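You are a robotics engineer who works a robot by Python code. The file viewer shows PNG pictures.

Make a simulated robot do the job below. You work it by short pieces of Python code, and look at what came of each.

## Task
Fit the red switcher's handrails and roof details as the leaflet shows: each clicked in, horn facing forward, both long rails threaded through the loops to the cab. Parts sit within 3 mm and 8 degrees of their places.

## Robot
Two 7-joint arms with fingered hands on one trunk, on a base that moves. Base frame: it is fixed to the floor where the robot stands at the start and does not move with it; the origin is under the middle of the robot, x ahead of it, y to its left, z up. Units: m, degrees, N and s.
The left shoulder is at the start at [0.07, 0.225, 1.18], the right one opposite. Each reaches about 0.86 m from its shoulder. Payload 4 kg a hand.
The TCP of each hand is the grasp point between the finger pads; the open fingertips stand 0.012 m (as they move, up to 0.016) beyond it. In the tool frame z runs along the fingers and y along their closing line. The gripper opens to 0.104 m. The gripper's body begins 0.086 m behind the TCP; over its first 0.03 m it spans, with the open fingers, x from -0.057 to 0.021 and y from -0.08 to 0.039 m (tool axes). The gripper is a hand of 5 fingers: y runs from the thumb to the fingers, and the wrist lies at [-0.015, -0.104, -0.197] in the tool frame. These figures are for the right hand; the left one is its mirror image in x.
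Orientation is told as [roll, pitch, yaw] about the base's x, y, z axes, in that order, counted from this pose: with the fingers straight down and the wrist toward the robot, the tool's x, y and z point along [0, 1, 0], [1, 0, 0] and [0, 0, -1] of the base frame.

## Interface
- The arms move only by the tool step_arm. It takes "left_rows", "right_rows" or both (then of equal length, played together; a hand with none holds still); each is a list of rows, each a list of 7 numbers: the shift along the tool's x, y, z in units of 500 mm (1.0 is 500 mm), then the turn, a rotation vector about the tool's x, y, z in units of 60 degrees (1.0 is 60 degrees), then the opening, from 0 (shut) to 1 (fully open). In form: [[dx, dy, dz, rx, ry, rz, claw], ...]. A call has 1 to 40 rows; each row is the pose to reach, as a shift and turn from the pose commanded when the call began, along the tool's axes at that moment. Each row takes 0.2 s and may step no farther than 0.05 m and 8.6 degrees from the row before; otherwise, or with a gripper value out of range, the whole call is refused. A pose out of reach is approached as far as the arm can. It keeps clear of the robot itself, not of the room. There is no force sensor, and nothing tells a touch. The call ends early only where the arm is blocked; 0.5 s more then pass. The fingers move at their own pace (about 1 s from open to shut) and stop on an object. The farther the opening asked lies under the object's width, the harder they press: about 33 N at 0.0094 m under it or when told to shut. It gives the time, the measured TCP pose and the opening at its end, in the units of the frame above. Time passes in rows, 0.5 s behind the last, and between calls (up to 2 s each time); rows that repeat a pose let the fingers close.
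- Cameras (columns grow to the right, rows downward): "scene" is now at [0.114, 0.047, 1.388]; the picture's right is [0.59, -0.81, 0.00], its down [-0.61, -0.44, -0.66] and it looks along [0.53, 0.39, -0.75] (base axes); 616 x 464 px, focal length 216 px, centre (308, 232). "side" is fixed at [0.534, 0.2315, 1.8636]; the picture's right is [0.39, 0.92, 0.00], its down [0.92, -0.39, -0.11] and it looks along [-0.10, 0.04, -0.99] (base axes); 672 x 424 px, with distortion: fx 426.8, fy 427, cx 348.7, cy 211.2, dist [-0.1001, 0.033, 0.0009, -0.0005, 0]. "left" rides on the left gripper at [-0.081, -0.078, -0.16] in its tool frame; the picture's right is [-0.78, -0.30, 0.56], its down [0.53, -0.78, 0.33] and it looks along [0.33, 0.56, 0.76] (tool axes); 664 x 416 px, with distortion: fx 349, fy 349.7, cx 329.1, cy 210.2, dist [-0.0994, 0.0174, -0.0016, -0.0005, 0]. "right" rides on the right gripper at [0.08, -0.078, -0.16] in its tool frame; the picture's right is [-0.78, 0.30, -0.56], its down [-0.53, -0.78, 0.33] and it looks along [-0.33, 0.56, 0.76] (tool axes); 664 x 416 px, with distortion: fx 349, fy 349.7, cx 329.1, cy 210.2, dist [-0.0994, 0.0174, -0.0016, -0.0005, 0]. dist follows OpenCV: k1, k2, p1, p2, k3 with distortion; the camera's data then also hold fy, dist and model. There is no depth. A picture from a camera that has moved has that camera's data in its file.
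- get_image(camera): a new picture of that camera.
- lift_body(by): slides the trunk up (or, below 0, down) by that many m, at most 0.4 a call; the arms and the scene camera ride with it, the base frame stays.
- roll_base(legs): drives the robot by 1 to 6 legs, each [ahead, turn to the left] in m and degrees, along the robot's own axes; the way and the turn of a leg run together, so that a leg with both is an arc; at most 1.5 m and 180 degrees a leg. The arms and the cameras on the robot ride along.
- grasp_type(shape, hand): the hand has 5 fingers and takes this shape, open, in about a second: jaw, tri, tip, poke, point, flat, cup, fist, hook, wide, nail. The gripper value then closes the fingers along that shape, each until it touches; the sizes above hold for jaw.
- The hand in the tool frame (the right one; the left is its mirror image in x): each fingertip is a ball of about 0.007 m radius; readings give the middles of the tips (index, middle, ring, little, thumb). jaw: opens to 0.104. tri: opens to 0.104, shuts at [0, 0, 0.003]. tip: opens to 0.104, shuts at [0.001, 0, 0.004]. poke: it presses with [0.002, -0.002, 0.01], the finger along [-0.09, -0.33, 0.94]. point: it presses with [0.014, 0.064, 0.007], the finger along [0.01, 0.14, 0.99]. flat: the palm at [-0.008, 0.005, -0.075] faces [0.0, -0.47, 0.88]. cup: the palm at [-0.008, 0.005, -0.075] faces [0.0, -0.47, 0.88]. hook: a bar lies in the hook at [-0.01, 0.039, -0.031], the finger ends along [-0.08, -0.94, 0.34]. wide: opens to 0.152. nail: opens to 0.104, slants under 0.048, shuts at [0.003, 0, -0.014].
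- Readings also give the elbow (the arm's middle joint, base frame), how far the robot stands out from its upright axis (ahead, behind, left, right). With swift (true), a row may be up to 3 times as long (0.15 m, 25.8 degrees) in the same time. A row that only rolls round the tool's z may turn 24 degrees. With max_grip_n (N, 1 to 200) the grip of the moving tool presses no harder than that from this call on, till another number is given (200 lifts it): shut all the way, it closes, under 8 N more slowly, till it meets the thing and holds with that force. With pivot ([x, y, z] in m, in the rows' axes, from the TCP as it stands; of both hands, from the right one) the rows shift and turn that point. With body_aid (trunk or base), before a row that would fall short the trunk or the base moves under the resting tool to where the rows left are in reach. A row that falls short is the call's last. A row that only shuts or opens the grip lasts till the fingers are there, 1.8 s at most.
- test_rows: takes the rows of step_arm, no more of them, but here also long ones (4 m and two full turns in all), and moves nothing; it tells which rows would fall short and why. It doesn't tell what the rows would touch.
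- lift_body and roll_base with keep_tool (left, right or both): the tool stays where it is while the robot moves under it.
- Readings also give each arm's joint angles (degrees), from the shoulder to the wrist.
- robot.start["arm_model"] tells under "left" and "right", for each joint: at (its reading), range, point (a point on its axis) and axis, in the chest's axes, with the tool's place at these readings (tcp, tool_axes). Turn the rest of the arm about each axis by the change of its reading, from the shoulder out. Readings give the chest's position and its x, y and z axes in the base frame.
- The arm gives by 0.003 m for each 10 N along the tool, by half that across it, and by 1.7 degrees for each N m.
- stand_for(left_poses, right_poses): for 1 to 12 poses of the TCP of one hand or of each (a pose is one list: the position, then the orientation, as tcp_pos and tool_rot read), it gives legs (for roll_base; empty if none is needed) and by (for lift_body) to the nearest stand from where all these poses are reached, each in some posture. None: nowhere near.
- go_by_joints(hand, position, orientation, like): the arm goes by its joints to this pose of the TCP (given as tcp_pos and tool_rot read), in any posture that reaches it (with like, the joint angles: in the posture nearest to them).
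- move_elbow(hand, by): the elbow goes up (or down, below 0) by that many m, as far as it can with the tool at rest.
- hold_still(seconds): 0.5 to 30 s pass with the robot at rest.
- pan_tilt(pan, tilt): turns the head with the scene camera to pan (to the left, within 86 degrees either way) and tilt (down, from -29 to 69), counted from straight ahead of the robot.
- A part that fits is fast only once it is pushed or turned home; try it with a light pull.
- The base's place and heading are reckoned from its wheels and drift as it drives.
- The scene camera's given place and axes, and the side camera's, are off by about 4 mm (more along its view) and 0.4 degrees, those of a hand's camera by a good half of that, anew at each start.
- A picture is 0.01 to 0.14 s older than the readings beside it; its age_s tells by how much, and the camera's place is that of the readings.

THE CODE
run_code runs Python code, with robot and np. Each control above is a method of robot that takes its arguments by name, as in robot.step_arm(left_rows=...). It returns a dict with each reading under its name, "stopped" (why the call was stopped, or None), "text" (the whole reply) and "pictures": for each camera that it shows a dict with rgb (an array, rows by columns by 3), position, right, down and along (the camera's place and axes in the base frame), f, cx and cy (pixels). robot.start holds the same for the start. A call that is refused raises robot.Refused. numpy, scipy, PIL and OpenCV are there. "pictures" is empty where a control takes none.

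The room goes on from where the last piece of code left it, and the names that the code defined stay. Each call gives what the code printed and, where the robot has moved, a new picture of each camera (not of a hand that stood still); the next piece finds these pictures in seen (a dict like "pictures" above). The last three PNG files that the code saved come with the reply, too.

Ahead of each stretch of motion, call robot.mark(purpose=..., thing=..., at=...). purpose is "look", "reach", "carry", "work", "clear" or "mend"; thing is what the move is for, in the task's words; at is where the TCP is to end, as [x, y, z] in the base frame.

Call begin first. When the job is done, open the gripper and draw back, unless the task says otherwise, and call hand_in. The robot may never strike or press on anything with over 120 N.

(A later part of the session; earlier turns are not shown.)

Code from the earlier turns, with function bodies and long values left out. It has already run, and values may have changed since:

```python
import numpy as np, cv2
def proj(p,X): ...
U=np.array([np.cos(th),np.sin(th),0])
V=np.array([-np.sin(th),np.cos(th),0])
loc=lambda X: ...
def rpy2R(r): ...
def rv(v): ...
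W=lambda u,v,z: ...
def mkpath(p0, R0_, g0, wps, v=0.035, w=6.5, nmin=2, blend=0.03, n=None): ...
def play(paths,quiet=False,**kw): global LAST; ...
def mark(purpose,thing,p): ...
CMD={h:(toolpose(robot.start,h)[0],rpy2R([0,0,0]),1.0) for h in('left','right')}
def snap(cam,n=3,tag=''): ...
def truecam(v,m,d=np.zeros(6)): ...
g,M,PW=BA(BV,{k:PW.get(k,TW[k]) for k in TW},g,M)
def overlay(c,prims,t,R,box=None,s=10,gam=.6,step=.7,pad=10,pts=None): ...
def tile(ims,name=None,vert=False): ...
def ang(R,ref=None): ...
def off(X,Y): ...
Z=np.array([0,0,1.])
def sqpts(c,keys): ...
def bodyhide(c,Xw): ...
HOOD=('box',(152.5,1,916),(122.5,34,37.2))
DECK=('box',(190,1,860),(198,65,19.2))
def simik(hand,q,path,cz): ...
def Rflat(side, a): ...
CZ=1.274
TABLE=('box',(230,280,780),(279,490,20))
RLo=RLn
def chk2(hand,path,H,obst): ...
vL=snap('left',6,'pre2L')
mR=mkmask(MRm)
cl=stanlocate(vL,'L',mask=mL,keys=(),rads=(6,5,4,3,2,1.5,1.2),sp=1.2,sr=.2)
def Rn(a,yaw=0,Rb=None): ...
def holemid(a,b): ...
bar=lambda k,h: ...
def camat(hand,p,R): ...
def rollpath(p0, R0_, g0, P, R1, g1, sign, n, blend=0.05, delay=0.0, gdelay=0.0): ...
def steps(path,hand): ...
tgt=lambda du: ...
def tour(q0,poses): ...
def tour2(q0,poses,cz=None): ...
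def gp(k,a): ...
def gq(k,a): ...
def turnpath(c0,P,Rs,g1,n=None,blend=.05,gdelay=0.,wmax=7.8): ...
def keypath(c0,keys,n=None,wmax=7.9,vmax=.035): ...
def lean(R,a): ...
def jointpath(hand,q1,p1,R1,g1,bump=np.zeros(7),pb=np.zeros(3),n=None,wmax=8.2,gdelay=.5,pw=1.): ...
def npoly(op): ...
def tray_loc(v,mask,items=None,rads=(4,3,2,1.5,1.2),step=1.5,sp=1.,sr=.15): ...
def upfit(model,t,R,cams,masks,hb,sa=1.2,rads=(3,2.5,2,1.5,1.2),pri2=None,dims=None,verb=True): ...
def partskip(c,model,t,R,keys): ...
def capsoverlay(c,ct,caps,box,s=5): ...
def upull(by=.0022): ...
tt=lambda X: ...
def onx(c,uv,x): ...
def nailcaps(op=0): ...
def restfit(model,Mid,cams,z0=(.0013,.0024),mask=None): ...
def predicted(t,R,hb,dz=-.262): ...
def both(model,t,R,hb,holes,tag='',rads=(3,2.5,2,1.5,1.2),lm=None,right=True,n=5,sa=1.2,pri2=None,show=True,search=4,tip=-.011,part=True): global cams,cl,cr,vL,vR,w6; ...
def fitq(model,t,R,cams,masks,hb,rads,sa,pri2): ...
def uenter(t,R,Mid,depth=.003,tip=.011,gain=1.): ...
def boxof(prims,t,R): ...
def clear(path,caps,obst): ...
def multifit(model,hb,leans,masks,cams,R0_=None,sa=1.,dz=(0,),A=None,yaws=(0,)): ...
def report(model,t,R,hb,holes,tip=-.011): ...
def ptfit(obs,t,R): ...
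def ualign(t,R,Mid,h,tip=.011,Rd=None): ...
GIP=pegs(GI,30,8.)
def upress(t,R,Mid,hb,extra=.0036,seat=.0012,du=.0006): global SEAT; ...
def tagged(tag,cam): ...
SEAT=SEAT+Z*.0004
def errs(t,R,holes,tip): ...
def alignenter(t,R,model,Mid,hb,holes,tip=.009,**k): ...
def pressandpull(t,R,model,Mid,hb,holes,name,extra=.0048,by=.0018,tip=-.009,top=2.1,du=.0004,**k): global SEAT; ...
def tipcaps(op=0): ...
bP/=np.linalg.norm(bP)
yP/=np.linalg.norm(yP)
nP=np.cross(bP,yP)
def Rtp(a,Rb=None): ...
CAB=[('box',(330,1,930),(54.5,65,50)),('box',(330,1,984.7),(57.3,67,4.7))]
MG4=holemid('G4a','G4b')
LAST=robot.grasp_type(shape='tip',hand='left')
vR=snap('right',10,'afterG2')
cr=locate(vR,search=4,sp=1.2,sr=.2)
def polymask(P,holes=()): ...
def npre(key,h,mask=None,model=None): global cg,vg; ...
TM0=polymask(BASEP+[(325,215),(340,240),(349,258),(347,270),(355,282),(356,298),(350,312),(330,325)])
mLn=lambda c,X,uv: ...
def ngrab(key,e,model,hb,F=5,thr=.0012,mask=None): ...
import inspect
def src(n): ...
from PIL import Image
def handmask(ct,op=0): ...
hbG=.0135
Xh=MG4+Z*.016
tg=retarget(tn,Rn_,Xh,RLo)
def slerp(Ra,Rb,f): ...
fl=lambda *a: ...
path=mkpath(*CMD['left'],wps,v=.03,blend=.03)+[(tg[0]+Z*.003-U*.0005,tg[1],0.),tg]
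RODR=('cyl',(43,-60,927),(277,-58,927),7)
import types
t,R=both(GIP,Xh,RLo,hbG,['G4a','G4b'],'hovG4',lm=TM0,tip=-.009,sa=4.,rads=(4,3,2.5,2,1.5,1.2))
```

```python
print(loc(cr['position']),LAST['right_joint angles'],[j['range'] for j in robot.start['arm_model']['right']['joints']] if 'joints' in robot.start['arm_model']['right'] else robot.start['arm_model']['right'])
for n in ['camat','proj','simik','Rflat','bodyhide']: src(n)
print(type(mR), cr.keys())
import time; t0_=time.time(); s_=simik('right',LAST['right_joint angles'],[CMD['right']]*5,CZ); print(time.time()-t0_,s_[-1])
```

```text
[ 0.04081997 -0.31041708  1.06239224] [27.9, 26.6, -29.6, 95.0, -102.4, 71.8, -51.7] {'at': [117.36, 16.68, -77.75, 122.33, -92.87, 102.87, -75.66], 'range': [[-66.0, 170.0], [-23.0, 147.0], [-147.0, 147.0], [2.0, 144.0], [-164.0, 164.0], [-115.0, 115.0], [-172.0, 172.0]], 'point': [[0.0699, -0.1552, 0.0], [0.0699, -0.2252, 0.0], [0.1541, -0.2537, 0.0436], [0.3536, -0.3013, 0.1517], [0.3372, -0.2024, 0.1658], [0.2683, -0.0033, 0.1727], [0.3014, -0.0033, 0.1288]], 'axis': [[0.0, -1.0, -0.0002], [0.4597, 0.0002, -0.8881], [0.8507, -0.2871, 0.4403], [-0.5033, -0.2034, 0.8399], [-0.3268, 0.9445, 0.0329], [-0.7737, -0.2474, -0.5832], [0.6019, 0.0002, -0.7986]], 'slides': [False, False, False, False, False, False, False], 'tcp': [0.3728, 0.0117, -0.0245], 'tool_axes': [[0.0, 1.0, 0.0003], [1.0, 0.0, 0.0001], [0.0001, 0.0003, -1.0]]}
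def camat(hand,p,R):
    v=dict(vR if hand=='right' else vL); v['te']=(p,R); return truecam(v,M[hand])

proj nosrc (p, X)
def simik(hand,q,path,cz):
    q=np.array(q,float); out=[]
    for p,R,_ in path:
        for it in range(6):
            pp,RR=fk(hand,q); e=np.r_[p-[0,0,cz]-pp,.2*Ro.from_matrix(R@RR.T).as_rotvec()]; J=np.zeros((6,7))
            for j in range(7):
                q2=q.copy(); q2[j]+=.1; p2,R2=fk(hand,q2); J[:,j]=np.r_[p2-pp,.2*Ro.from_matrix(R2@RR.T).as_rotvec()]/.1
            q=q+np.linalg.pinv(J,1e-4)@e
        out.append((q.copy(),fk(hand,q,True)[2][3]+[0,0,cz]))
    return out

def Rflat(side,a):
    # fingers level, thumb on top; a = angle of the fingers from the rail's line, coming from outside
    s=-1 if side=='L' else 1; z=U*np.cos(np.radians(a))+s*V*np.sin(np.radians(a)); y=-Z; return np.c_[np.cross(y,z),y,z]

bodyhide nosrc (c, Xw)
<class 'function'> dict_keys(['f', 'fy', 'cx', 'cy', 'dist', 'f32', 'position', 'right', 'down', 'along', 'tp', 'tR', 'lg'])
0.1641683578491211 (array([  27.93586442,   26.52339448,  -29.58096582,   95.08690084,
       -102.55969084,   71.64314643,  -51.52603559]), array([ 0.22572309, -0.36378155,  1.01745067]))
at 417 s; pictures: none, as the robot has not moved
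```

```python
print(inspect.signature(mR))
hm=handmask(cl)
rng=np.random.default_rng(0)
tgts=np.array([PW['G4a'],PW['G4b'],PW['G3a'],PW['G3b'],PW['H'],PW['H']+Z*.03,PW['S2'],PW['S1'],PW['S1']+Z*.04,PW['B'],PW['B']+Z*.035])
legA=np.array([t+R@[0,.015,z_] for z_ in(-.008,-.004,0,.003)]); legA2=np.array([MG4+RLo@[0,.015,z_] for z_ in(.002,.005)])
rc=tipcaps(6); 
rcaps=[(A_*[-1,1,1],B_*[-1,1,1],r_) for A_,B_,r_ in rc]+[(np.array([-10,0,-70.]),np.array([-15,-104,-197.]),45)]
OBR=fl(HOOD,DECK,TABLE,RODR,CAB)
camoff=np.array([.08,-.078,-.16]); res=[]
def mRf(c,X,uv):
    try: return mR(c,X,uv)
    except TypeError: return mR(uv)
for i in range(4000):
    a_=rng.uniform(55,125); ro=rng.uniform(-50,70); pi=rng.uniform(-30,10)
    Rr=Rflat('R',a_)@rv([pi,0,0])@rv([0,0,ro]); C=W(rng.uniform(235,320),rng.uniform(-330,-190),rng.uniform(1000,1060)); P_=C-Rr@camoff
    if loc(P_)[1]>-.115: continue
    c_=camat('right',P_,Rr); uv=proj(c_,tgts); ok=(uv[:,0]>25)&(uv[:,0]<640)&(uv[:,1]>25)&(uv[:,1]<392)&~mRf(c_,tgts,uv)&~mRf(c_,tgts,uv+[12,0])
    if not ok[:9].all(): continue
    if hm(c_,legA,None).any(): continue
    res.append((ok[9:].sum(),a_,ro,pi,(loc(C)*1000).round(0),(loc(P_)*1000).round(0),P_,Rr,uv))
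print(len(res))
res.sort(key=lambda x:(-x[0],x[1]))
for x in res[:25]: print(x[0],np.round(x[1:4]),x[4],x[5],x[8][[0,4,7,9]].round(0).tolist())
```

```text
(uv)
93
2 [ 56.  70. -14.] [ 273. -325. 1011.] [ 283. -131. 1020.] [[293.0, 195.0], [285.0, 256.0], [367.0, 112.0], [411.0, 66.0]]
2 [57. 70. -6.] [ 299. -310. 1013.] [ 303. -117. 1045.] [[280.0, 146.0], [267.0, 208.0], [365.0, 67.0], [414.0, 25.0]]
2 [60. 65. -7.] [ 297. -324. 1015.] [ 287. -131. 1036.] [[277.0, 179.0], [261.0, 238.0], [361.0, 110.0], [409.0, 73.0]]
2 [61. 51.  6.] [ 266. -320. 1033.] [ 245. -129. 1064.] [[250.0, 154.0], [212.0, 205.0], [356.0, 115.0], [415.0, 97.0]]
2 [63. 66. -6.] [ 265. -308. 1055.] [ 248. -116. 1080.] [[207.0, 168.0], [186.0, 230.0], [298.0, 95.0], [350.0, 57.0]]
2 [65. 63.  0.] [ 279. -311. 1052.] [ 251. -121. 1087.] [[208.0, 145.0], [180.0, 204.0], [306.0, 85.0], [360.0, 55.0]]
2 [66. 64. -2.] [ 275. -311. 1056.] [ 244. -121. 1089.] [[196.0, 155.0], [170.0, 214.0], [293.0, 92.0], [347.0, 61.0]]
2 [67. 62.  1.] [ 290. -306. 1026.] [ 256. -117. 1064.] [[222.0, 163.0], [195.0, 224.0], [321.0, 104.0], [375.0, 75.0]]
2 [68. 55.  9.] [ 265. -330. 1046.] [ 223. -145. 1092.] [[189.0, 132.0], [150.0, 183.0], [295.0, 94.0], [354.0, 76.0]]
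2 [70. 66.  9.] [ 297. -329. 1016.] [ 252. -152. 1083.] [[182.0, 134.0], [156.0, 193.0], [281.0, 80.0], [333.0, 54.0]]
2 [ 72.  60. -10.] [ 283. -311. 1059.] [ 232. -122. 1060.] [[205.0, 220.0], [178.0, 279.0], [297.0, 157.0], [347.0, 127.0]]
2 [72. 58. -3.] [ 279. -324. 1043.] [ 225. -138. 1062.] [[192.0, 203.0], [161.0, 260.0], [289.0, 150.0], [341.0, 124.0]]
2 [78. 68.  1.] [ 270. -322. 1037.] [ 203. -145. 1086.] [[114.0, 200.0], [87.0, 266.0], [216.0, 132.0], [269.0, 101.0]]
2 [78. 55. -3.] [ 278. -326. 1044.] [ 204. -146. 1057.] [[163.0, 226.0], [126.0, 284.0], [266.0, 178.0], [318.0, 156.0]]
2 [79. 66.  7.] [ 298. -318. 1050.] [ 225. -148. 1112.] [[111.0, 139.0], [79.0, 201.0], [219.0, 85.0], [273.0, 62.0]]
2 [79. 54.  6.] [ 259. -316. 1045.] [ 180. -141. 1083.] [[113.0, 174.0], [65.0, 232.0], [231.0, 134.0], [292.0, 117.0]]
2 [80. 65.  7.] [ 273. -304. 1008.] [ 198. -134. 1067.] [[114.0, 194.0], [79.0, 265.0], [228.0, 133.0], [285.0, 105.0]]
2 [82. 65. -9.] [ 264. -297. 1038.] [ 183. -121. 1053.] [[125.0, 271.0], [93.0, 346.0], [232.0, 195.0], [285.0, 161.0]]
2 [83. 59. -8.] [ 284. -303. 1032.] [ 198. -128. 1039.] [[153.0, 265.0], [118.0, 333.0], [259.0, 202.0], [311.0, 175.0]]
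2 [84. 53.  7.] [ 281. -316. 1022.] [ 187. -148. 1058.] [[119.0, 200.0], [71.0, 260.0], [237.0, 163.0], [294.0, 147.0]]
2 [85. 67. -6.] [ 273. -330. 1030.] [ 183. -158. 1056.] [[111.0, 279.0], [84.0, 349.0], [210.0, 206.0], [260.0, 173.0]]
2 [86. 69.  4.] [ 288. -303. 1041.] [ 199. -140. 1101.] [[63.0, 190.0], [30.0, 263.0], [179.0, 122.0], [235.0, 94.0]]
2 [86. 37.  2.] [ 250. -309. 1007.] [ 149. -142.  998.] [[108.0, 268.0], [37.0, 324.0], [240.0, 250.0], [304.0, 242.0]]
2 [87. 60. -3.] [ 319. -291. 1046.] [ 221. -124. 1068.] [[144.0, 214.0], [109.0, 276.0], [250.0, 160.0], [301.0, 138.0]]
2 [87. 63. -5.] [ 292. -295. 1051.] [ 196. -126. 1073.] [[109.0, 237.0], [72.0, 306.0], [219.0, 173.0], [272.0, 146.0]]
at 417 s; pictures: none, as the robot has not moved
```

```python
RV3=Rflat('R',70)@rv([-3,0,0])@rv([0,0,55]); C=W(277,-316,1035); PV3=C-RV3@camoff; print(loc(PV3))
c_=camat('right',PV3,RV3); uv=proj(c_,tgts); print(uv.round(0).tolist(),mR(uv),hm(c_,legA,None),hm(c_,legA2,None))
pathR=mkpath(*CMD['right'],[(PV3,RV3,.12)],v=.04)
chk2('right',pathR,rcaps,OBR)
# distance to the left hand's camera / body for the coming poses
for nm,X in [('G4',CMD['left'][0]),('H',PW['H']+Z*.03),('S2',PW['S2']+Z*.03),('B',PW['B']+Z*.03)]:
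    Cl=X+CMD['left'][1]@[-.081,-.078,-.16]; print(nm,(loc(Cl)*1000).round(0),min(np.linalg.norm(Cl-a) for a,_,_ in (pathR if nm=='G4' else pathR[-1:])).round(3))
```

```text
[ 0.22886099 -0.12728567  1.04739095]
[[214.0, 210.0], [212.0, 201.0], [247.0, 194.0], [248.0, 185.0], [181.0, 267.0], [197.0, 298.0], [281.0, 174.0], [314.0, 158.0], [334.0, 193.0], [368.0, 134.0], [385.0, 162.0]] [False False False False False False False False False False False] [False False False False] [False False]
right 14 q min [-3598.  -744.  -962. -1818.  -370.  -349.   -61.] max [ 882.  400. 1519. 1424.  376. 1199. 5721.] end [-2803.  -373.   253. -1818.  -370.  1199.  5710.] elbow [ 0.38 -0.13  1.2 ] lowest elbow 0.97
  min clear [ 89. 104. 139.  67.  91.  83.]
   right hand would fall short: row 10, 11, 12, 13, 14 (row 10: the arm is stretched; short by 0.02 m and 6.0 degrees; no clear posture reaches the last pose from here; it does with the base 0.2 m ahead and 0.0 to the left; with body_aid the robot looks
G4 [  88.  -54. 1081.] 0.108
H [ 138.  -56. 1113.] 0.133
S2 [  20.  -57. 1077.] 0.223
B [ -86.  -57. 1077.] 0.324
at 417 s; pictures: scene, side
```

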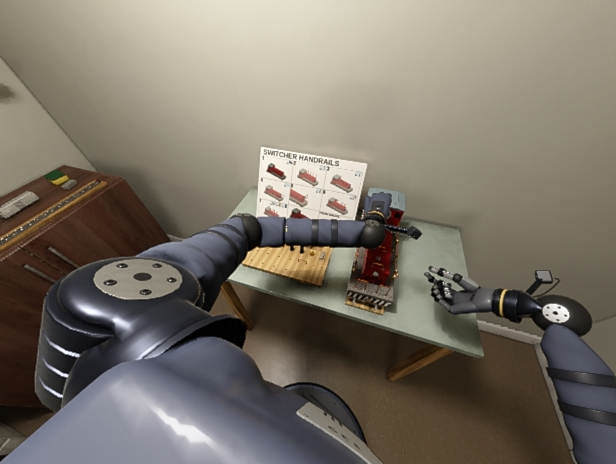

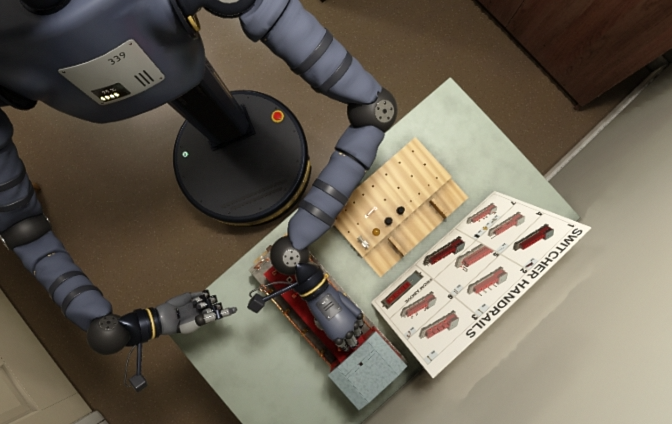

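```python
SH=np.array([.07,-.225,CZ]); wr=np.array([-.015,-.104,-.197])
am=robot.start['arm_model']['right']; Pt=np.array(am['point']); print(np.linalg.norm(Pt[3]-Pt[1]),np.linalg.norm(Pt[5]-Pt[3]),np.linalg.norm(CMD['right'][0]+CMD['right'][1]@wr-SH))
res=[]
legA=np.array([t+R@[0,.015,z_] for z_ in(-.009,-.005,-.002)])
Cl=[X+CMD['left'][1]@[-.081,-.078,-.16] for X in(CMD['left'][0],CMD['left'][0]-Z*.017,CMD['left'][0]-Z*.017-U*.034,PW['S2']+Z*.025,PW['S1']+Z*.025,PW['H']+Z*.02)]
for i in range(60000):
    a_=rng.uniform(-10,100); ro=rng.uniform(-60,90); pi=rng.uniform(-30,25)
    Rr=Rflat('R',a_)@rv([pi,0,0])@rv([0,0,ro]); C=W(rng.uniform(100,260),rng.uniform(-310,-140),rng.uniform(980,1035)); P_=C-Rr@camoff
    if np.linalg.norm(P_+Rr@wr-SH)>.585 or loc(P_)[1]>-.105: continue
    d=loc(C)-loc(MG4); el=np.degrees(np.arctan2(d[2],np.hypot(*d[:2])))
    if not 8<el<14: continue
    if min(np.linalg.norm(P_-x) for x in Cl)<.11: continue
    c_=camat('right',P_,Rr); uv=proj(c_,tgts); ok=(uv[:,0]>25)&(uv[:,0]<640)&(uv[:,1]>25)&(uv[:,1]<392)&~mR(uv)&~mR(uv+[10,0])&~mR(uv+[0,-8])
    if not ok[:9].all(): continue
    if hm(c_,legA,None).any(): continue
    res.append((ok[9:].sum(),a_,ro,pi,(loc(C)*1000).round(0),(loc(P_)*1000).round(0),P_,Rr,uv,np.linalg.norm(d),el))
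print(len(res))
res.sort(key=lambda x:x[9])
for x in res[:25]: print(x[0],np.round(x[1:4]),x[4],x[5],x[8][[0,4,7,9]].round(0).tolist(),round(x[9],3),round(x[10]))
```

```text
0.3305900633715418 0.3106784350417647 0.46189882324238857
9
1 [20. 50. 22.] [ 147. -276. 1008.] [ 246. -122. 1078.] [[368.0, 70.0], [318.0, 123.0], [507.0, 32.0], [625.0, 6.0]] 0.3 10
2 [23. 52. 11.] [ 140. -277. 1004.] [ 238. -115. 1050.] [[336.0, 121.0], [296.0, 178.0], [456.0, 67.0], [557.0, 27.0]] 0.303 10
2 [27. 37. 22.] [ 158. -284. 1014.] [ 246. -116. 1061.] [[384.0, 121.0], [328.0, 162.0], [519.0, 107.0], [628.0, 101.0]] 0.305 12
0 [68. 16.  3.] [ 157. -293. 1013.] [ 127. -105.  969.] [[154.0, 264.0], [75.0, 294.0], [281.0, 280.0], [359.0, 290.0]] 0.314 11
0 [ 62. -25.  15.] [ 102. -286. 1002.] [ 152. -107.  942.] [[233.0, 261.0], [168.0, 243.0], [312.0, 344.0], [375.0, 411.0]] 0.327 9
0 [67.  8.  9.] [ 148. -309. 1009.] [ 130. -118.  970.] [[180.0, 242.0], [106.0, 258.0], [292.0, 274.0], [365.0, 297.0]] 0.331 10
2 [20. 48. 15.] [ 116. -302. 1000.] [ 222. -146. 1050.] [[354.0, 125.0], [314.0, 173.0], [466.0, 88.0], [560.0, 61.0]] 0.335 8
1 [ 70. -14.  17.] [ 115. -303. 1001.] [ 122. -113.  957.] [[203.0, 211.0], [134.0, 200.0], [289.0, 282.0], [351.0, 333.0]] 0.336 8
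1 [12. 54. 16.] [ 105. -302. 1001.] [ 227. -164. 1064.] [[373.0, 87.0], [335.0, 138.0], [486.0, 41.0], [588.0, 4.0]] 0.339 8
at 417 s; pictures: none, as the robot has not moved
```

```python
vR2=snap('right',20,'hovG4b'); im=vR2['rgb'].astype(float)
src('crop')
x0,y0,x1,y1=88,216,130,262
sub=im[y0:y1,x0:x1]
import cv2
def big(x,s=16): return cv2.resize(x.astype(np.float32),None,fx=s,fy=s,interpolation=cv2.INTER_CUBIC)
g1=np.clip((big(sub).clip(0)/110)**.7*255,0,255)
rat=(sub[...,1]-sub[...,2])/(sub.sum(-1)+15); g2=np.clip(big(rat)/.13*255,0,255)[...,None].repeat(3,-1)
out=np.hstack([g1,g2]).astype(np.uint8).copy()
for sg in(1,-1):
    for z_ in(-.009,0,.0135):
        q=proj(cr,[t+R@[0,sg*.015,z_]])[0]
        for o in(0,g1.shape[1]): cv2.circle(out,(int((q[0]-x0+.5)*16)+o,int((q[1]-y0+.5)*16)),3,(0,255,0),-1)
Image.fromarray(out).save('a.png')
```

```text
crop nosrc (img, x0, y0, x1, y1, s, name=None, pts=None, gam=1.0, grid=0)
at 417 s; pictures: a.png
```

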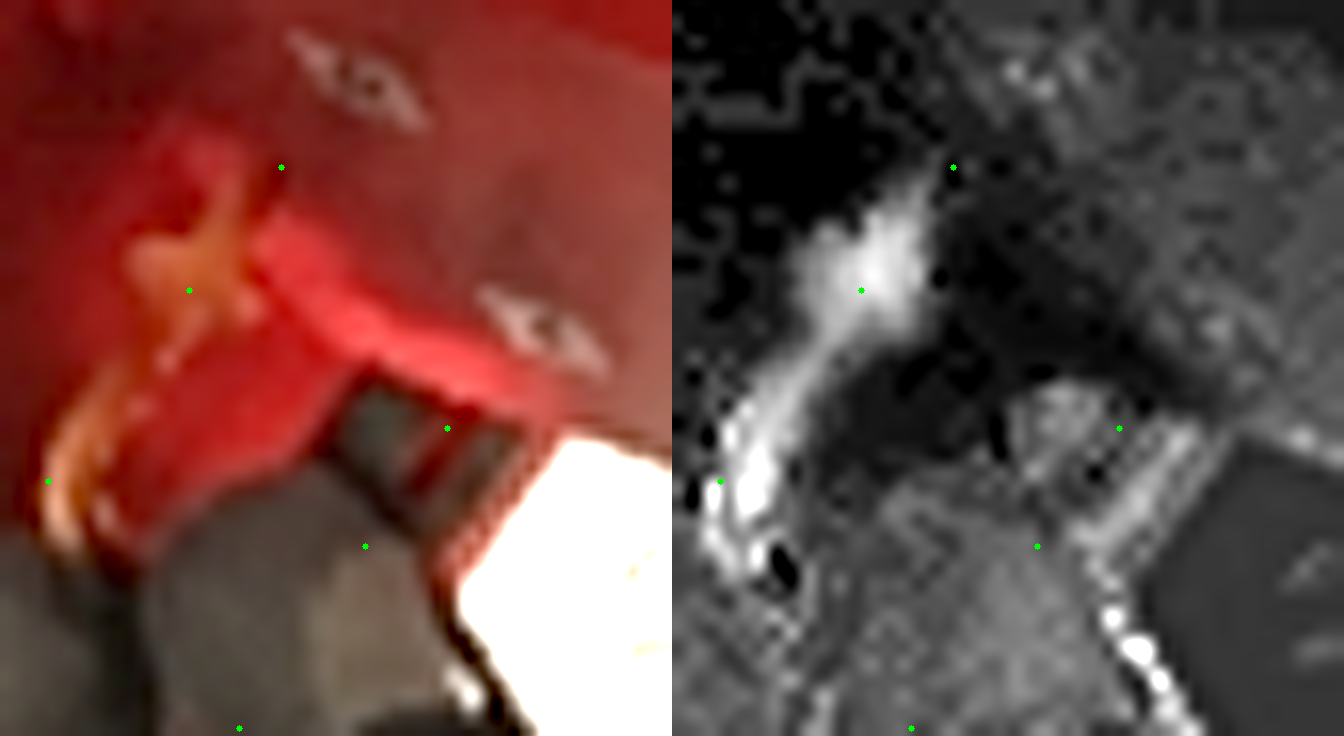

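```python
im0=tagged('chk','right')['rgb'].astype(float); sub0=im0[y0:y1,x0:x1]
g0=np.clip((big(sub0).clip(0)/110)**.7*255,0,255)
out=np.hstack([g0,g1]).astype(np.uint8); Image.fromarray(out).save('a.png')
np.set_printoptions(linewidth=220)
print((im[238:251,108:122,0]-im[238:251,108:122,2]).round(0).astype(int))
print((im[238:251,108:122,1]).round(0).astype(int))
```

```text
[[70 70 68 68 76 85 92 95 96 89 80 70 60 52]
 [63 53 40 37 47 61 74 86 95 95 87 78 69 62]
 [54 38 22 18 21 32 45 62 76 82 82 77 71 65]
 [43 26 13  8 10 16 26 38 52 55 61 62 63 63]
 [30 17  8  6  8 14 23 33 37 37 37 39 47 56]
 [18 12  6  6 10 17 26 33 33 27 21 24 36 50]
 [10  8  7  7 11 19 26 29 28 20 17 23 37 51]
 [10  7  6  6 10 17 20 24 22 17 18 30 44 50]
 [ 9  8  6  6  8 13 17 19 17 17 26 40 48 47]
 [ 8  8  6  6  7 10 15 16 17 24 38 48 49 42]
 [ 8  8  7  6  6  9 12 18 24 36 48 51 45 38]
 [ 9  9 10  9 10 10 15 23 36 48 54 49 40 35]
 [ 9 11 12 13 13 14 20 31 47 56 53 44 37 34]]
[[  4   8  10   8  28  27  24  24  24  23  21  18  19  24]
 [  8   8   0   0   6  16  25  29  29  27  22  19  20  23]
 [ 11   4   1   7   3   4   3   9  31  29  27  22  21  24]
 [  7   3  10  14  13   9   3   1   2   0  17  29  27  26]
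 [  0   4   9  14  15  11   8   9   2   2   8  10  13  24]
 [  0   5  10  14  16  14  12   6   3   9  16  12  13  25]
 [  0   2   8  11  15  17   6   1   7  12  17  15  32  28]
 [  8   3   3   6  12   8   0   3  10  10  13  27  29  42]
 [ 14   8   3   2   6   2   1   8  10   7  17  29  33 127]
 [ 14  13  10   2   3   5   7  14  12  11  28  28  78 207]
 [ 13  12  13   7   1   4  10  12  14  18  30  70 180 217]
 [ 13  13  12  15  12   5   7  10  17  39  36 133 213 210]
 [ 14  18  18  23  24  19   8  13  36  29  92 202 213 208]]
at 417 s; pictures: a.png
```

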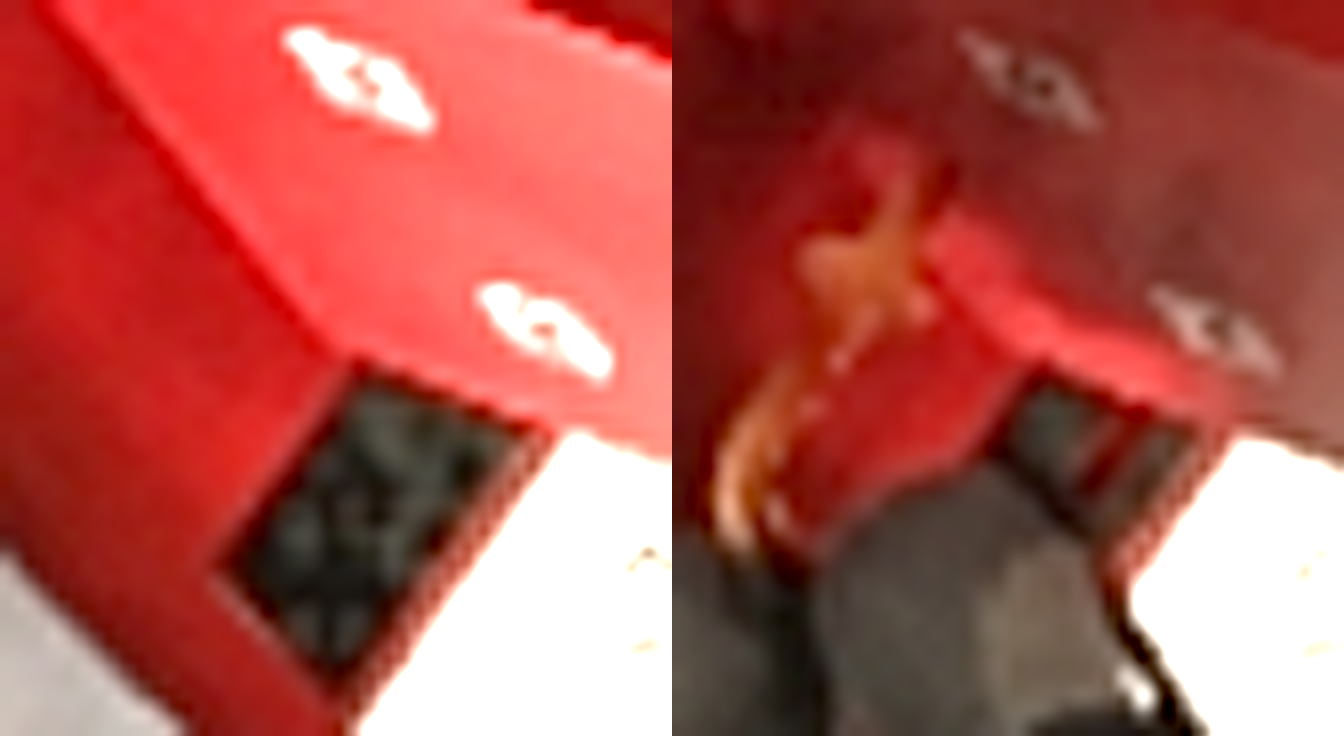

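```python
def linepri(c,pts,sg=1,sd=.22):
    pts=np.array(pts,float)
    def f(t,R):
        a_,b_=proj(c,[t+R@[0,sg*.015,0],t+R@[0,sg*.015,-.008]]); d=(b_-a_)/np.linalg.norm(b_-a_); n=np.array([-d[1],d[0]])
        return (pts-a_)@n/sd
    return f
# centre line of the dark strip from the green channel
G_=im[...,1]; pts=[]
for y in(243,244,245):
    xs=np.arange(112,119); w=np.clip(15-G_[y,xs],0,None); k=np.argmax(w); sel=slice(max(k-2,0),k+3); pts.append([(xs[sel]*w[sel]).sum()/w[sel].sum(),y])
print(pts)
masks=[lambda c,X,uv:TM0(uv)|bodyhide(c,X),handmask(cl)]
cr2=dict(cr); 
t1,R1=upfit(GIP,t,R,[cl,cr],masks,hbG,rads=(2,1.5,1.2),sa=4.,pri2=linepri(cr,pts)); print(FITQ,linepri(cr,pts)(t1,R1)*.22); report(GIP,t1,R1,hbG,['G4a','G4b'],tip=-.009)
print('in-tray bar dir',CMD['left'][1].T@V, bP,yP,nP)
tile([overlay(cl,GIP,t1,R1,box=(335,255,400,315),s=11,step=1.2),overlay(cr,GIP,t1,R1,box=(85,213,130,258),s=15,step=1.8)],'a.png')
```

```text
[[np.float64(115.7), 243], [np.float64(115.1470588235294), 244], [np.float64(114.21428571428571), 245]]
fit n [66, 79] rms 0.88 moved [-0.23 -0.05 -0.12 -0.52  0.17  1.  ] sd [0.08 0.08 0.19 0.78 0.57 0.29] []
angles [ 2.5 -2.4 -0.3] bar in tool [-1.3 -1.5  4.5] bar dir [ 0.966  0.119 -0.228] lean 34.1
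80.7668584505085 [0.11028808 0.23098308 0.04054976]
angles [ 2.5 -2.4 -0.3] bar in tool [-1.3 -1.5  4.5] bar dir [ 0.966  0.119 -0.228] lean 34.1
  peg tip - G4a [ 1.1  -0.06  7.93]
  peg tip - G4b [ 0.97 -0.03  6.59]
in-tray bar dir [ 0.97743686  0.09602875 -0.18813736] [ 0.97604982  0.08509152 -0.20021535] [-0.08335589  0.99637314  0.01709864] [ 2.00944144e-01 -3.46944695e-18  9.79602701e-01]
at 417 s; pictures: a.png
```

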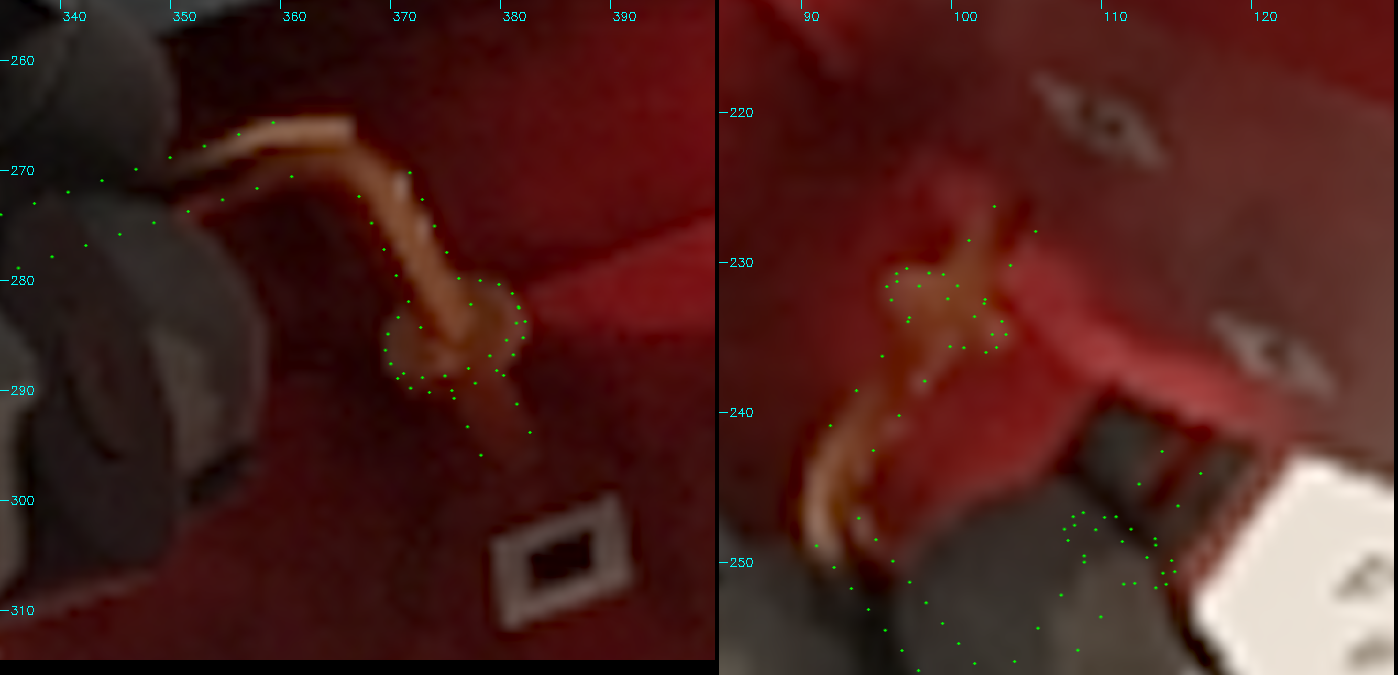

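```python
lp=linepri(cr,pts)
t1,R1=upfit(GIP,t1,R1,[cl,cr],masks,hbG,rads=(2,1.5,1.2),sa=4.,pri2=lambda t,R:np.r_[lp(t,R),(np.degrees(R[2,1])-.6)/.5]); report(GIP,t1,R1,hbG,['G4a','G4b'],tip=-.009)
t,R=t1,R1
X=ualign(t,R,MG4,.002,tip=.009)
BD=CMD['left'][1].T@RLo[:,1]
def dirpri(t,R,s=1.): 
    Rt_=truecam(vL,M['left'])['tR']; return np.degrees(Rt_.T@R[:,1]-BD)/s
t,R=both(GIP,X,RLo,hbG,['G4a','G4b'],'alG4',rads=(2,1.5,1.2),sa=2.,tip=-.009,lm=TM0,n=10,pri2=dirpri); print(FITQ)
tile([overlay(cl,GIP,t,R,box=(335,255,400,315),s=11,step=1.2,pts=sqpts(cl,['G4a','G4b'])),overlay(cr,GIP,t,R,box=(88,210,133,255),s=15,step=1.8,pts=sqpts(cr,['G4a','G4b']))],'a.png')
```

```text
fit n [62, 76] rms 0.80 moved [ 0.01  0.11 -0.55 -1.85 -0.65  0.23] sd [0.08 0.07 0.13 0.49 0.56 0.29] []
angles [ 0.6 -2.4 -0. ] bar in tool [-0.6 -1.8  4.9] bar dir [ 0.974  0.095 -0.204] lean 34.4
angles [ 0.6 -2.4 -0. ] bar in tool [-0.6 -1.8  4.9] bar dir [ 0.974  0.095 -0.204] lean 34.4
  peg tip - G4a [ 1.09 -0.25  6.86]
  peg tip - G4b [ 1.08 -0.25  6.54]
  partial G4b 0.82 0.92 [-0.09 -0.07]
left marks ['G3a', 'G3b', 'G4b'] rms 0.04 d [-0.09 -0.38  0.32 -0.02  0.04  0.  ] true-cmd [ 0.21 -1.29  0.02] [0.2  0.04 0.22]
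  partial G4a 0.86 0.89 [0.2  0.13]
right marks ['G3a', 'G3b', 'B', 'S1', 'S2', 'G4a'] rms 0.06 d [ 0.44  0.19 -0.45  0.02 -0.1  -0.14] true-cmd [-0.31 -1.02 -0.49] [-0.14  0.08  0.16]
fit n [63, 76] rms 0.91 moved [ 0.09  0.01 -0.02 -0.07  0.45 -0.17] sd [0.1  0.08 0.16 0.63 0.57 0.37] []
angles [ 0.6 -1.9  0.2] bar in tool [-1.  -2.3  4.1] bar dir [ 0.974  0.101 -0.205] lean 32.4
  peg tip - G4a [0.2  0.1  2.55]
  peg tip - G4b [0.3  0.1  2.26]
73.54267729531
at 418 s; pictures: scene, left, side, a.png
```

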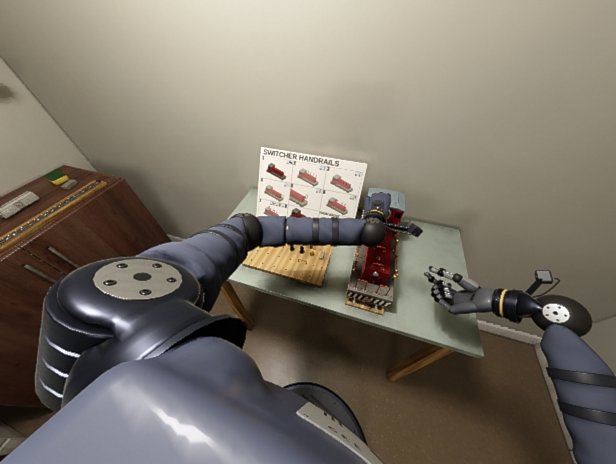

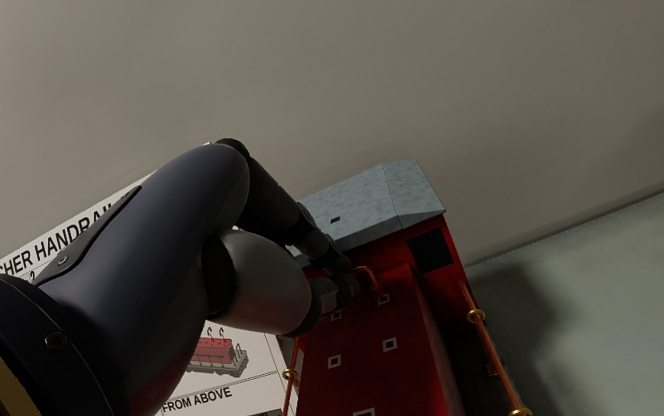

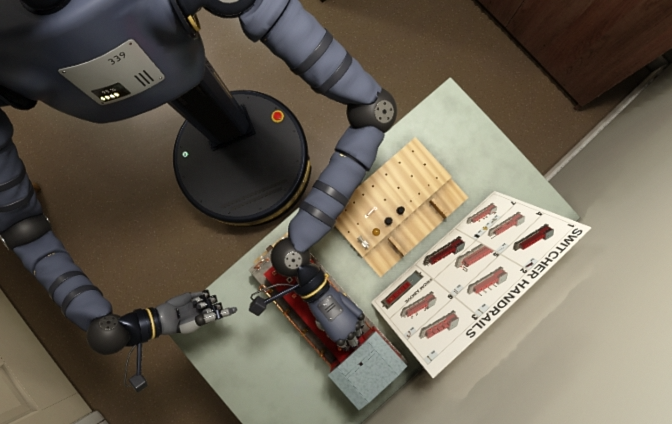

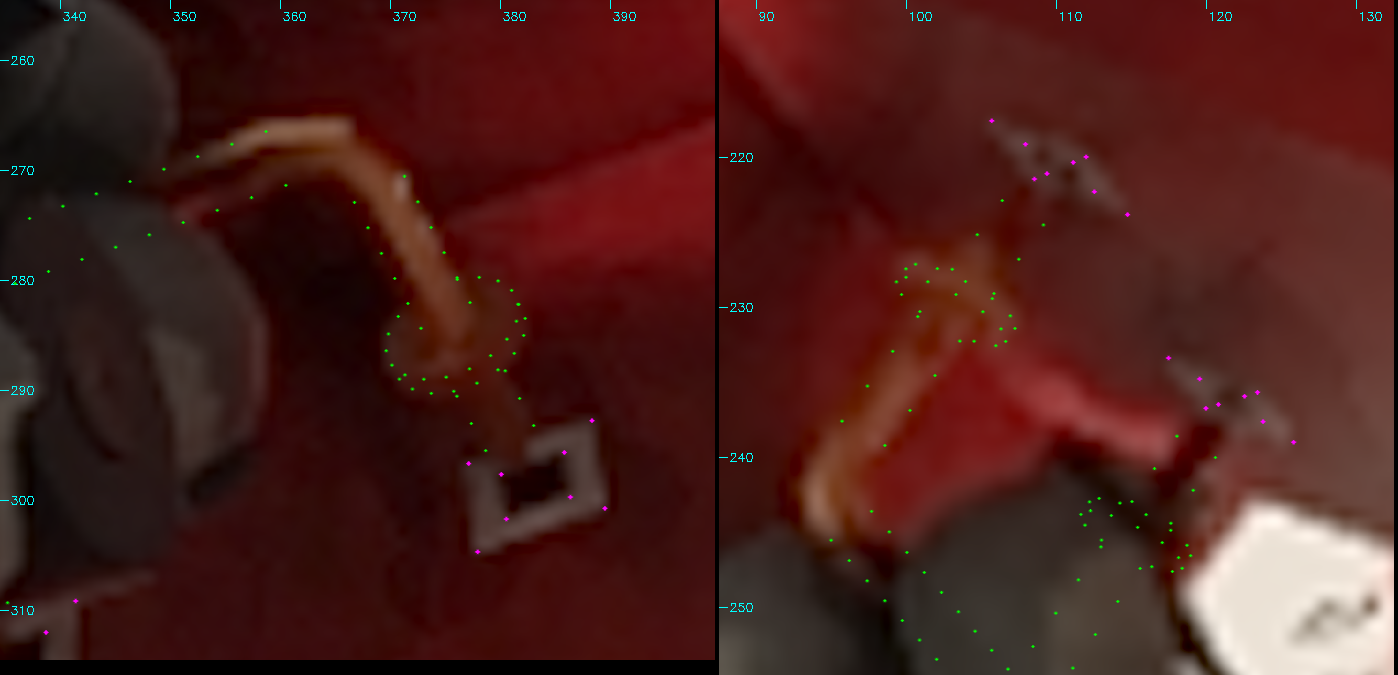

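```python
def show4(holes,bl=(335,255,400,315),br=(88,205,133,250)):
    tile([overlay(cl,GIP,t,R,box=bl,s=11,step=1.2,pts=sqpts(cl,holes)),overlay(cr,GIP,t,R,box=br,s=15,step=1.8,pts=sqpts(cr,holes))],'a.png')
X=uenter(t,R,MG4,depth=.003,tip=.009,gain=.9)
t,R=both(GIP,X,RLo,hbG,['G4a','G4b'],'inG4',rads=(2,1.5,1.2),sa=2.,tip=-.009,lm=TM0,n=10,pri2=dirpri); print(FITQ,(np.array(LAST['left_fingertips'])[[0,4]]*1000).round(1).tolist()); show4(['G4a','G4b'])
```

```text
partial G4b 0.37 0.8 [0.03 0.06]
left marks ['G3a', 'G3b', 'G4b'] rms 0.02 d [ 0.15 -0.68 -0.06 -0.03 -0.02  0.04] true-cmd [ 0.17 -1.61 -0.37] [ 0.16 -0.01  0.16]
  partial G4b 0.33 0.87 [-0.04 -0.01]
right marks ['G3b', 'B', 'S1', 'S2', 'G4b'] rms 0.02 d [ 0.6   0.31 -0.45  0.   -0.07  0.02] true-cmd [-0.01 -1.03 -0.5 ] [-0.14  0.12  0.27]
fit n [61, 65] rms 0.73 moved [ 0.01  0.02 -0.06 -0.19  0.33  0.03] sd [0.13 0.09 0.16 0.68 0.6  0.45] []
angles [-0.4  0.5  0.3] bar in tool [-0.5 -1.9  4.8] bar dir [ 0.977  0.09  -0.194] lean 35.0
  peg tip - G4a [-0.31 -0.28 -3.89]
  peg tip - G4b [-0.17 -0.28 -3.7 ]
79.8364501220453 [[-1.7, 4.0, 3.3], [-1.2, -10.2, 3.2]]
at 419 s; pictures: scene, left, side, a.png
```

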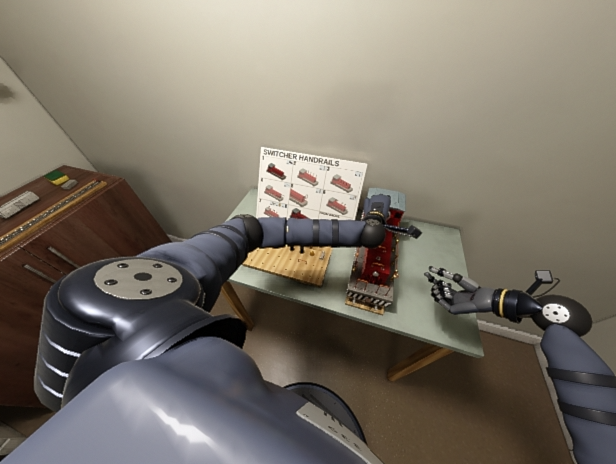

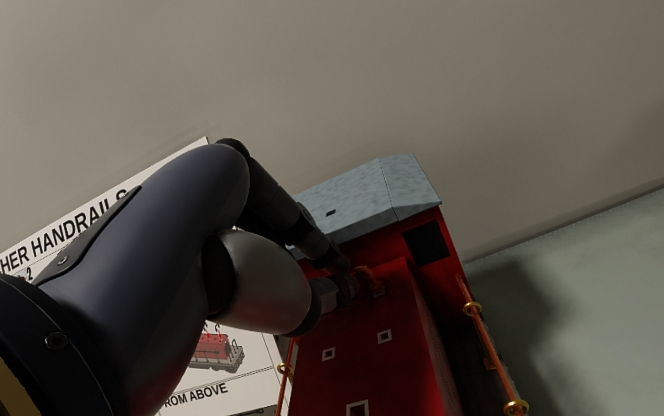

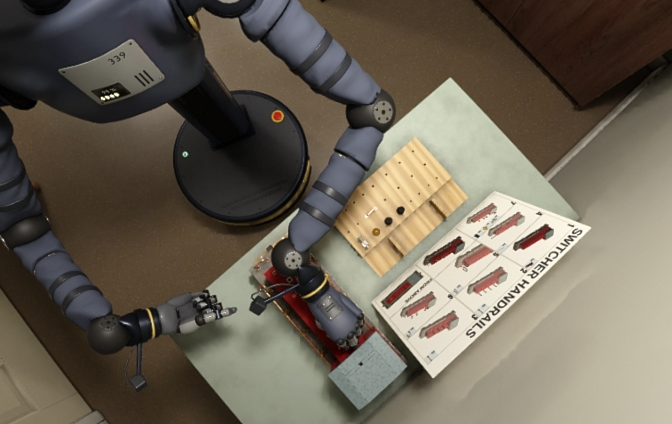

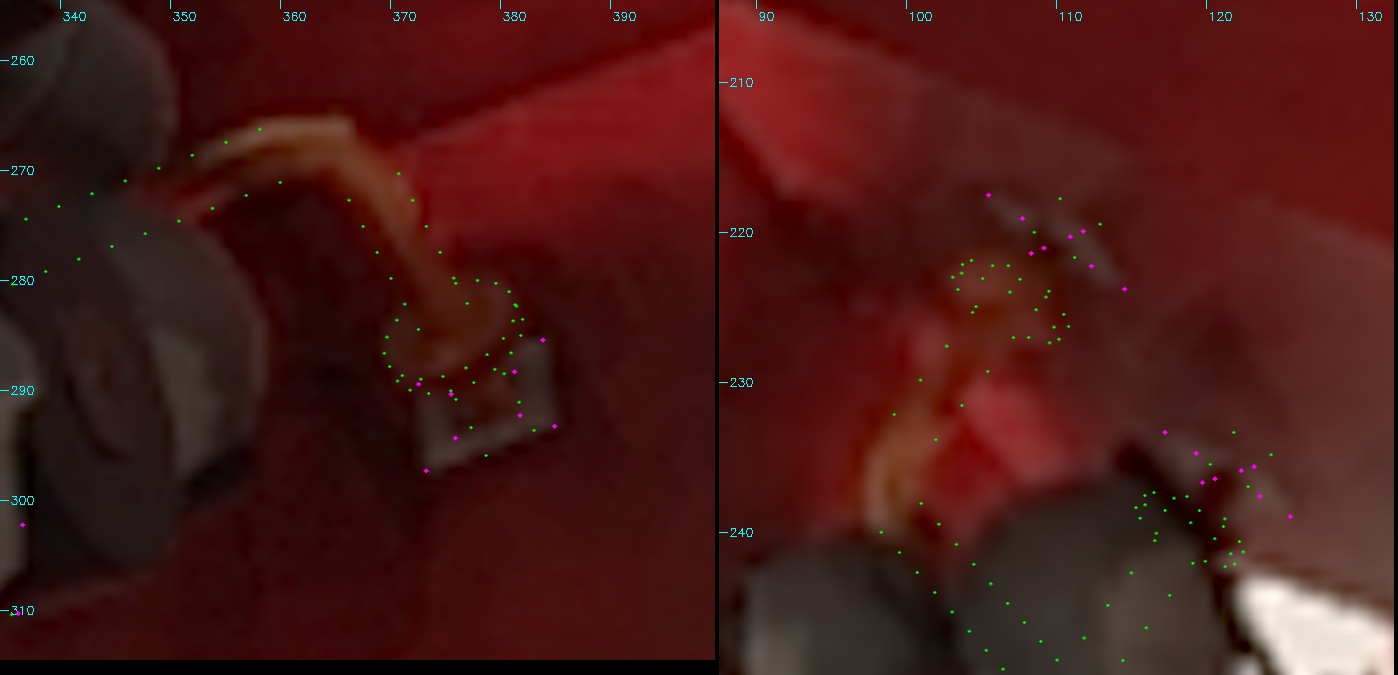

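```python
def upress(t,R,Mid,hb,extra=.0036,seat=.0012,du=.0006,**kw):
    global SEAT
    p,Rc,_=CMD['left']; dz=(Mid+Z*seat-t)[2]; e=(Mid-(t+R@[0,0,hb]))*[.8,.8,0]; SEAT=p+Z*dz+e
    rows=[(p+Z*dz*f+e*min(1,f*1.8),Rc,0.) for f in(.3,.7)]+[(SEAT-Z*extra*f+U*du*f,Rc,0.) for f in(0,.4,.8,1,1)]
    play({'left':rows},quiet=True,**kw)
mark('work','third grab iron: press it home',CMD['left'][0]+Z*(MG4-t)[2])
upress(t,R,MG4,hbG,extra=.0040,seat=.0014,du=.0002,max_grip_n=6)
t,R=both(GIP,MG4+Z*.0015,RLo,hbG,['G4a','G4b'],'prG4',sa=2.5,part=False,rads=(2,1.5,1.2),tip=-.009,lm=TM0,n=10); print('PRESSED',off(t,MG4),round(FITQ),(np.array(LAST['left_fingertips'])[[0,4]]*1000).round(1).tolist()); show4(['G4a','G4b'])
```

```text
left marks ['G3b'] rms 0.01 d [ 0.11 -1.26 -0.62 -0.   -0.01  0.01] true-cmd [-0.11 -1.53  1.16] [ 0.12 -0.17  0.22]
right marks ['G3a', 'G3b', 'B', 'S1', 'S2'] rms 0.04 d [ 0.65  0.48 -0.4   0.03 -0.11  0.  ] true-cmd [-0.19 -1.02 -0.48] [-0.15  0.1   0.25]
angles [-1.3  0.4  6.1] bar in tool [-0.7 -1.8  2.1] bar dir [ 0.971 -0.001 -0.239] lean 35.0
  peg tip - G4a [-3.25 -0.25 -8.15]
  peg tip - G4b [-0.06 -0.05 -7.48]
PRESSED [-1.61  0.05  1.18] 85 [[-0.2, 5.2, 4.0], [-0.8, -8.3, 3.1]]
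at 421 s; pictures: scene, left, side, a.png
```

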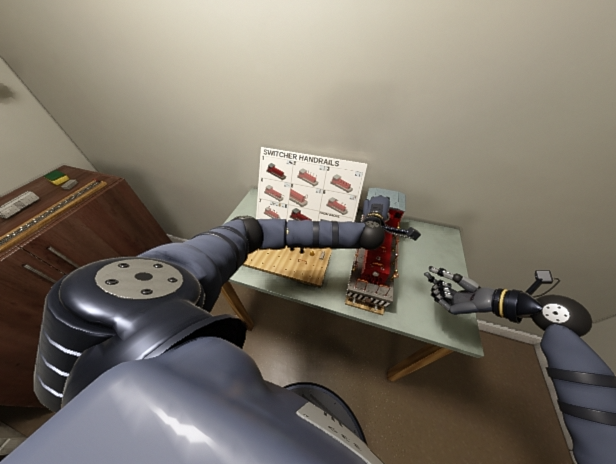

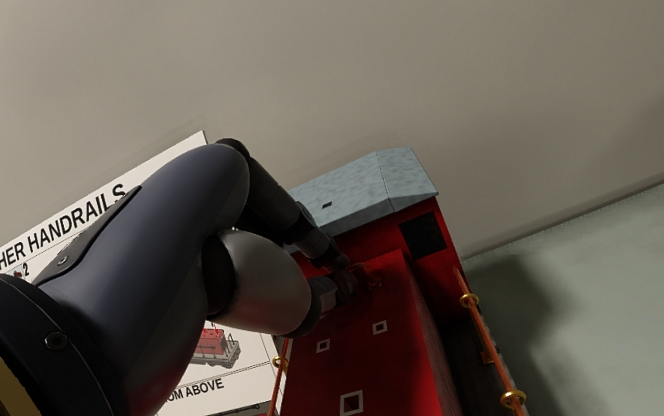

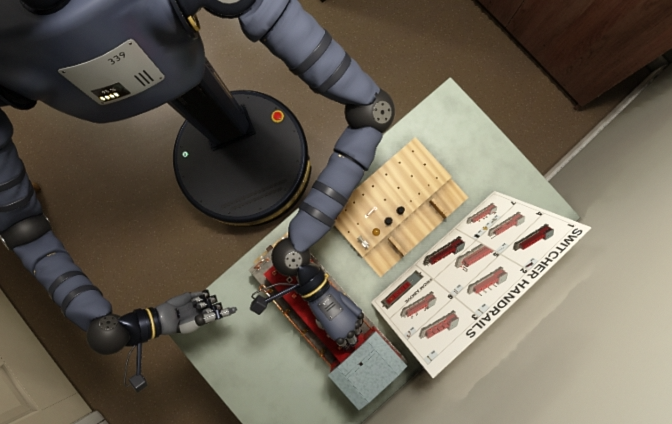

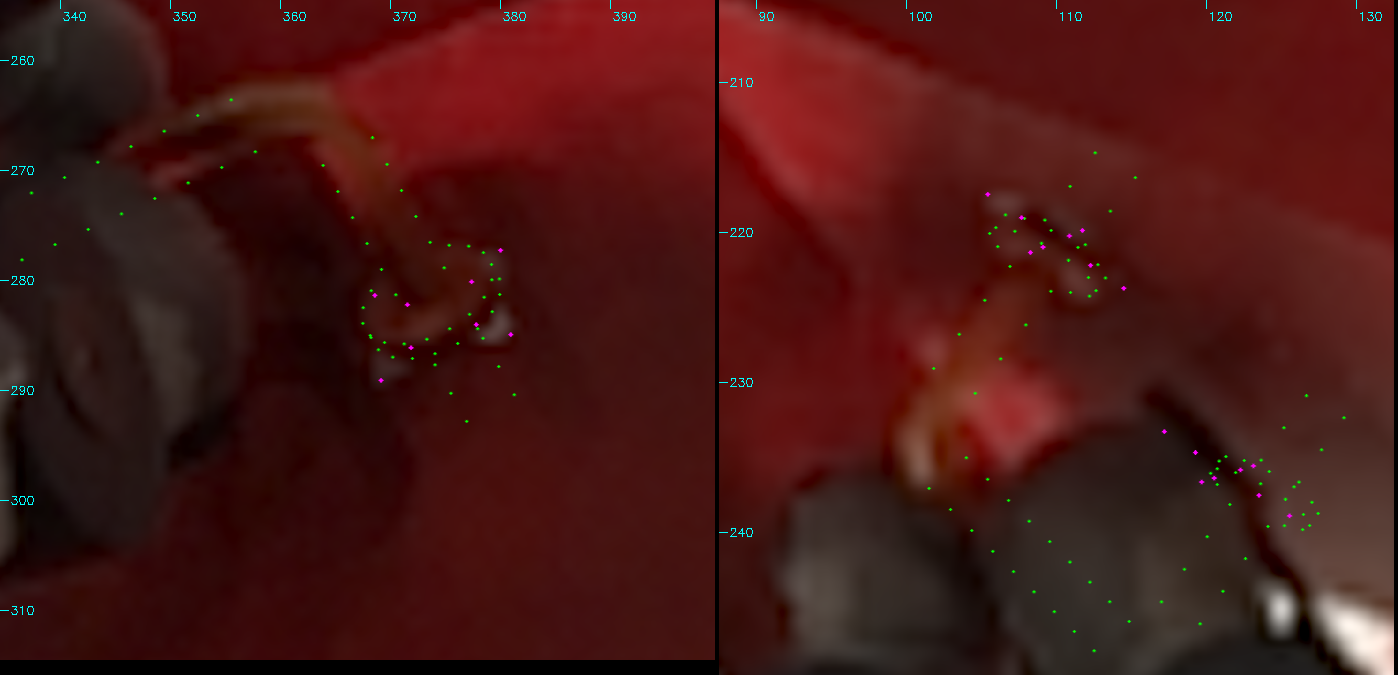

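```python
holepri=lambda Mid:(lambda t,R:np.r_[off(t+R@[0,.015,-.004],Mid+RLo@[0,.015,0])[:2]/.25,off(t+R@[0,-.015,-.004],Mid+RLo@[0,-.015,0])[:2]/.25,np.degrees(R[2,1])/1.])
masks=[lambda c,X,uv:TM0(uv)|bodyhide(c,X),handmask(cl)]
t,R=upfit(GIP,MG4+Z*.0015,RLo,[cl,cr],masks,hbG,rads=(2,1.5,1.2),sa=2.5,pri2=holepri(MG4)); print(off(t,MG4),FITQ); vP=(vL,vR)
p,Rc,_=CMD['left']; mark('work','light pull on the third grab iron',SEAT)
play({'left':[(SEAT-Z*.002,Rc,0.),(SEAT-Z*.0001,Rc,0.)]},quiet=True)
t,R=both(GIP,MG4+Z*.0015,RLo,hbG,['G4a','G4b'],'plG4',sa=2.5,part=False,rads=(2,1.5,1.2),tip=-.009,lm=TM0,n=10,pri2=holepri(MG4)); print('PULLED',off(t,MG4),round(FITQ),(np.array(LAST['left_fingertips'])[[0,4]]*1000).round(1).tolist()); show4(['G4a','G4b'])
```

```text
fit n [58, 61] rms 0.70 moved [-0.25  0.06 -0.33 -0.8  -1.    0.94] sd [0.61 0.23 0.16 0.67 0.84 2.31] []
angles [-1.1 -0.7  0.9] bar in tool [-0.7 -0.8  2.8] bar dir [ 0.979  0.075 -0.191] lean 34.0
[-0.22  0.13  1.17] 83.07706557973418
code188:5: RuntimeWarning: invalid value encountered in cast
  q=np.round(uv).astype(int); ok=(q[:,0]>=0)&(q[:,0]<664)&(q[:,1]>=0)&(q[:,1]<416); o=np.ones(len(q),bool); o[ok]=Mk[q[ok,1],q[ok,0]]; return o
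code234:13: RuntimeWarning: invalid value encountered in cast
  q=np.round(sqpts(c,[k])).astype(int)
left marks ['G3a', 'G3b'] rms 0.01 d [ 0.19 -1.04 -0.66 -0.01 -0.01  0.02] true-cmd [-0.51 -1.63 -0.78] [0.17 0.04 0.14]
right marks ['B', 'S1', 'S2'] rms 0.02 d [ 0.64  0.31 -0.44  0.   -0.09  0.01] true-cmd [-0.1  -1.09 -0.57] [-0.14  0.1   0.26]
angles [-0.2  0.1  0.1] bar in tool [-0.5 -1.   4.5] bar dir [ 0.976  0.094 -0.195] lean 34.4
  peg tip - G4a [-0.24  0.01 -7.5 ]
  peg tip - G4b [-0.18  0.01 -7.39]
PULLED [-0.2   0.04  1.56] 78 [[-0.2, 5.2, 4.0], [-0.8, -8.3, 3.1]]
at 421 s; pictures: scene, right, side, a.png
```

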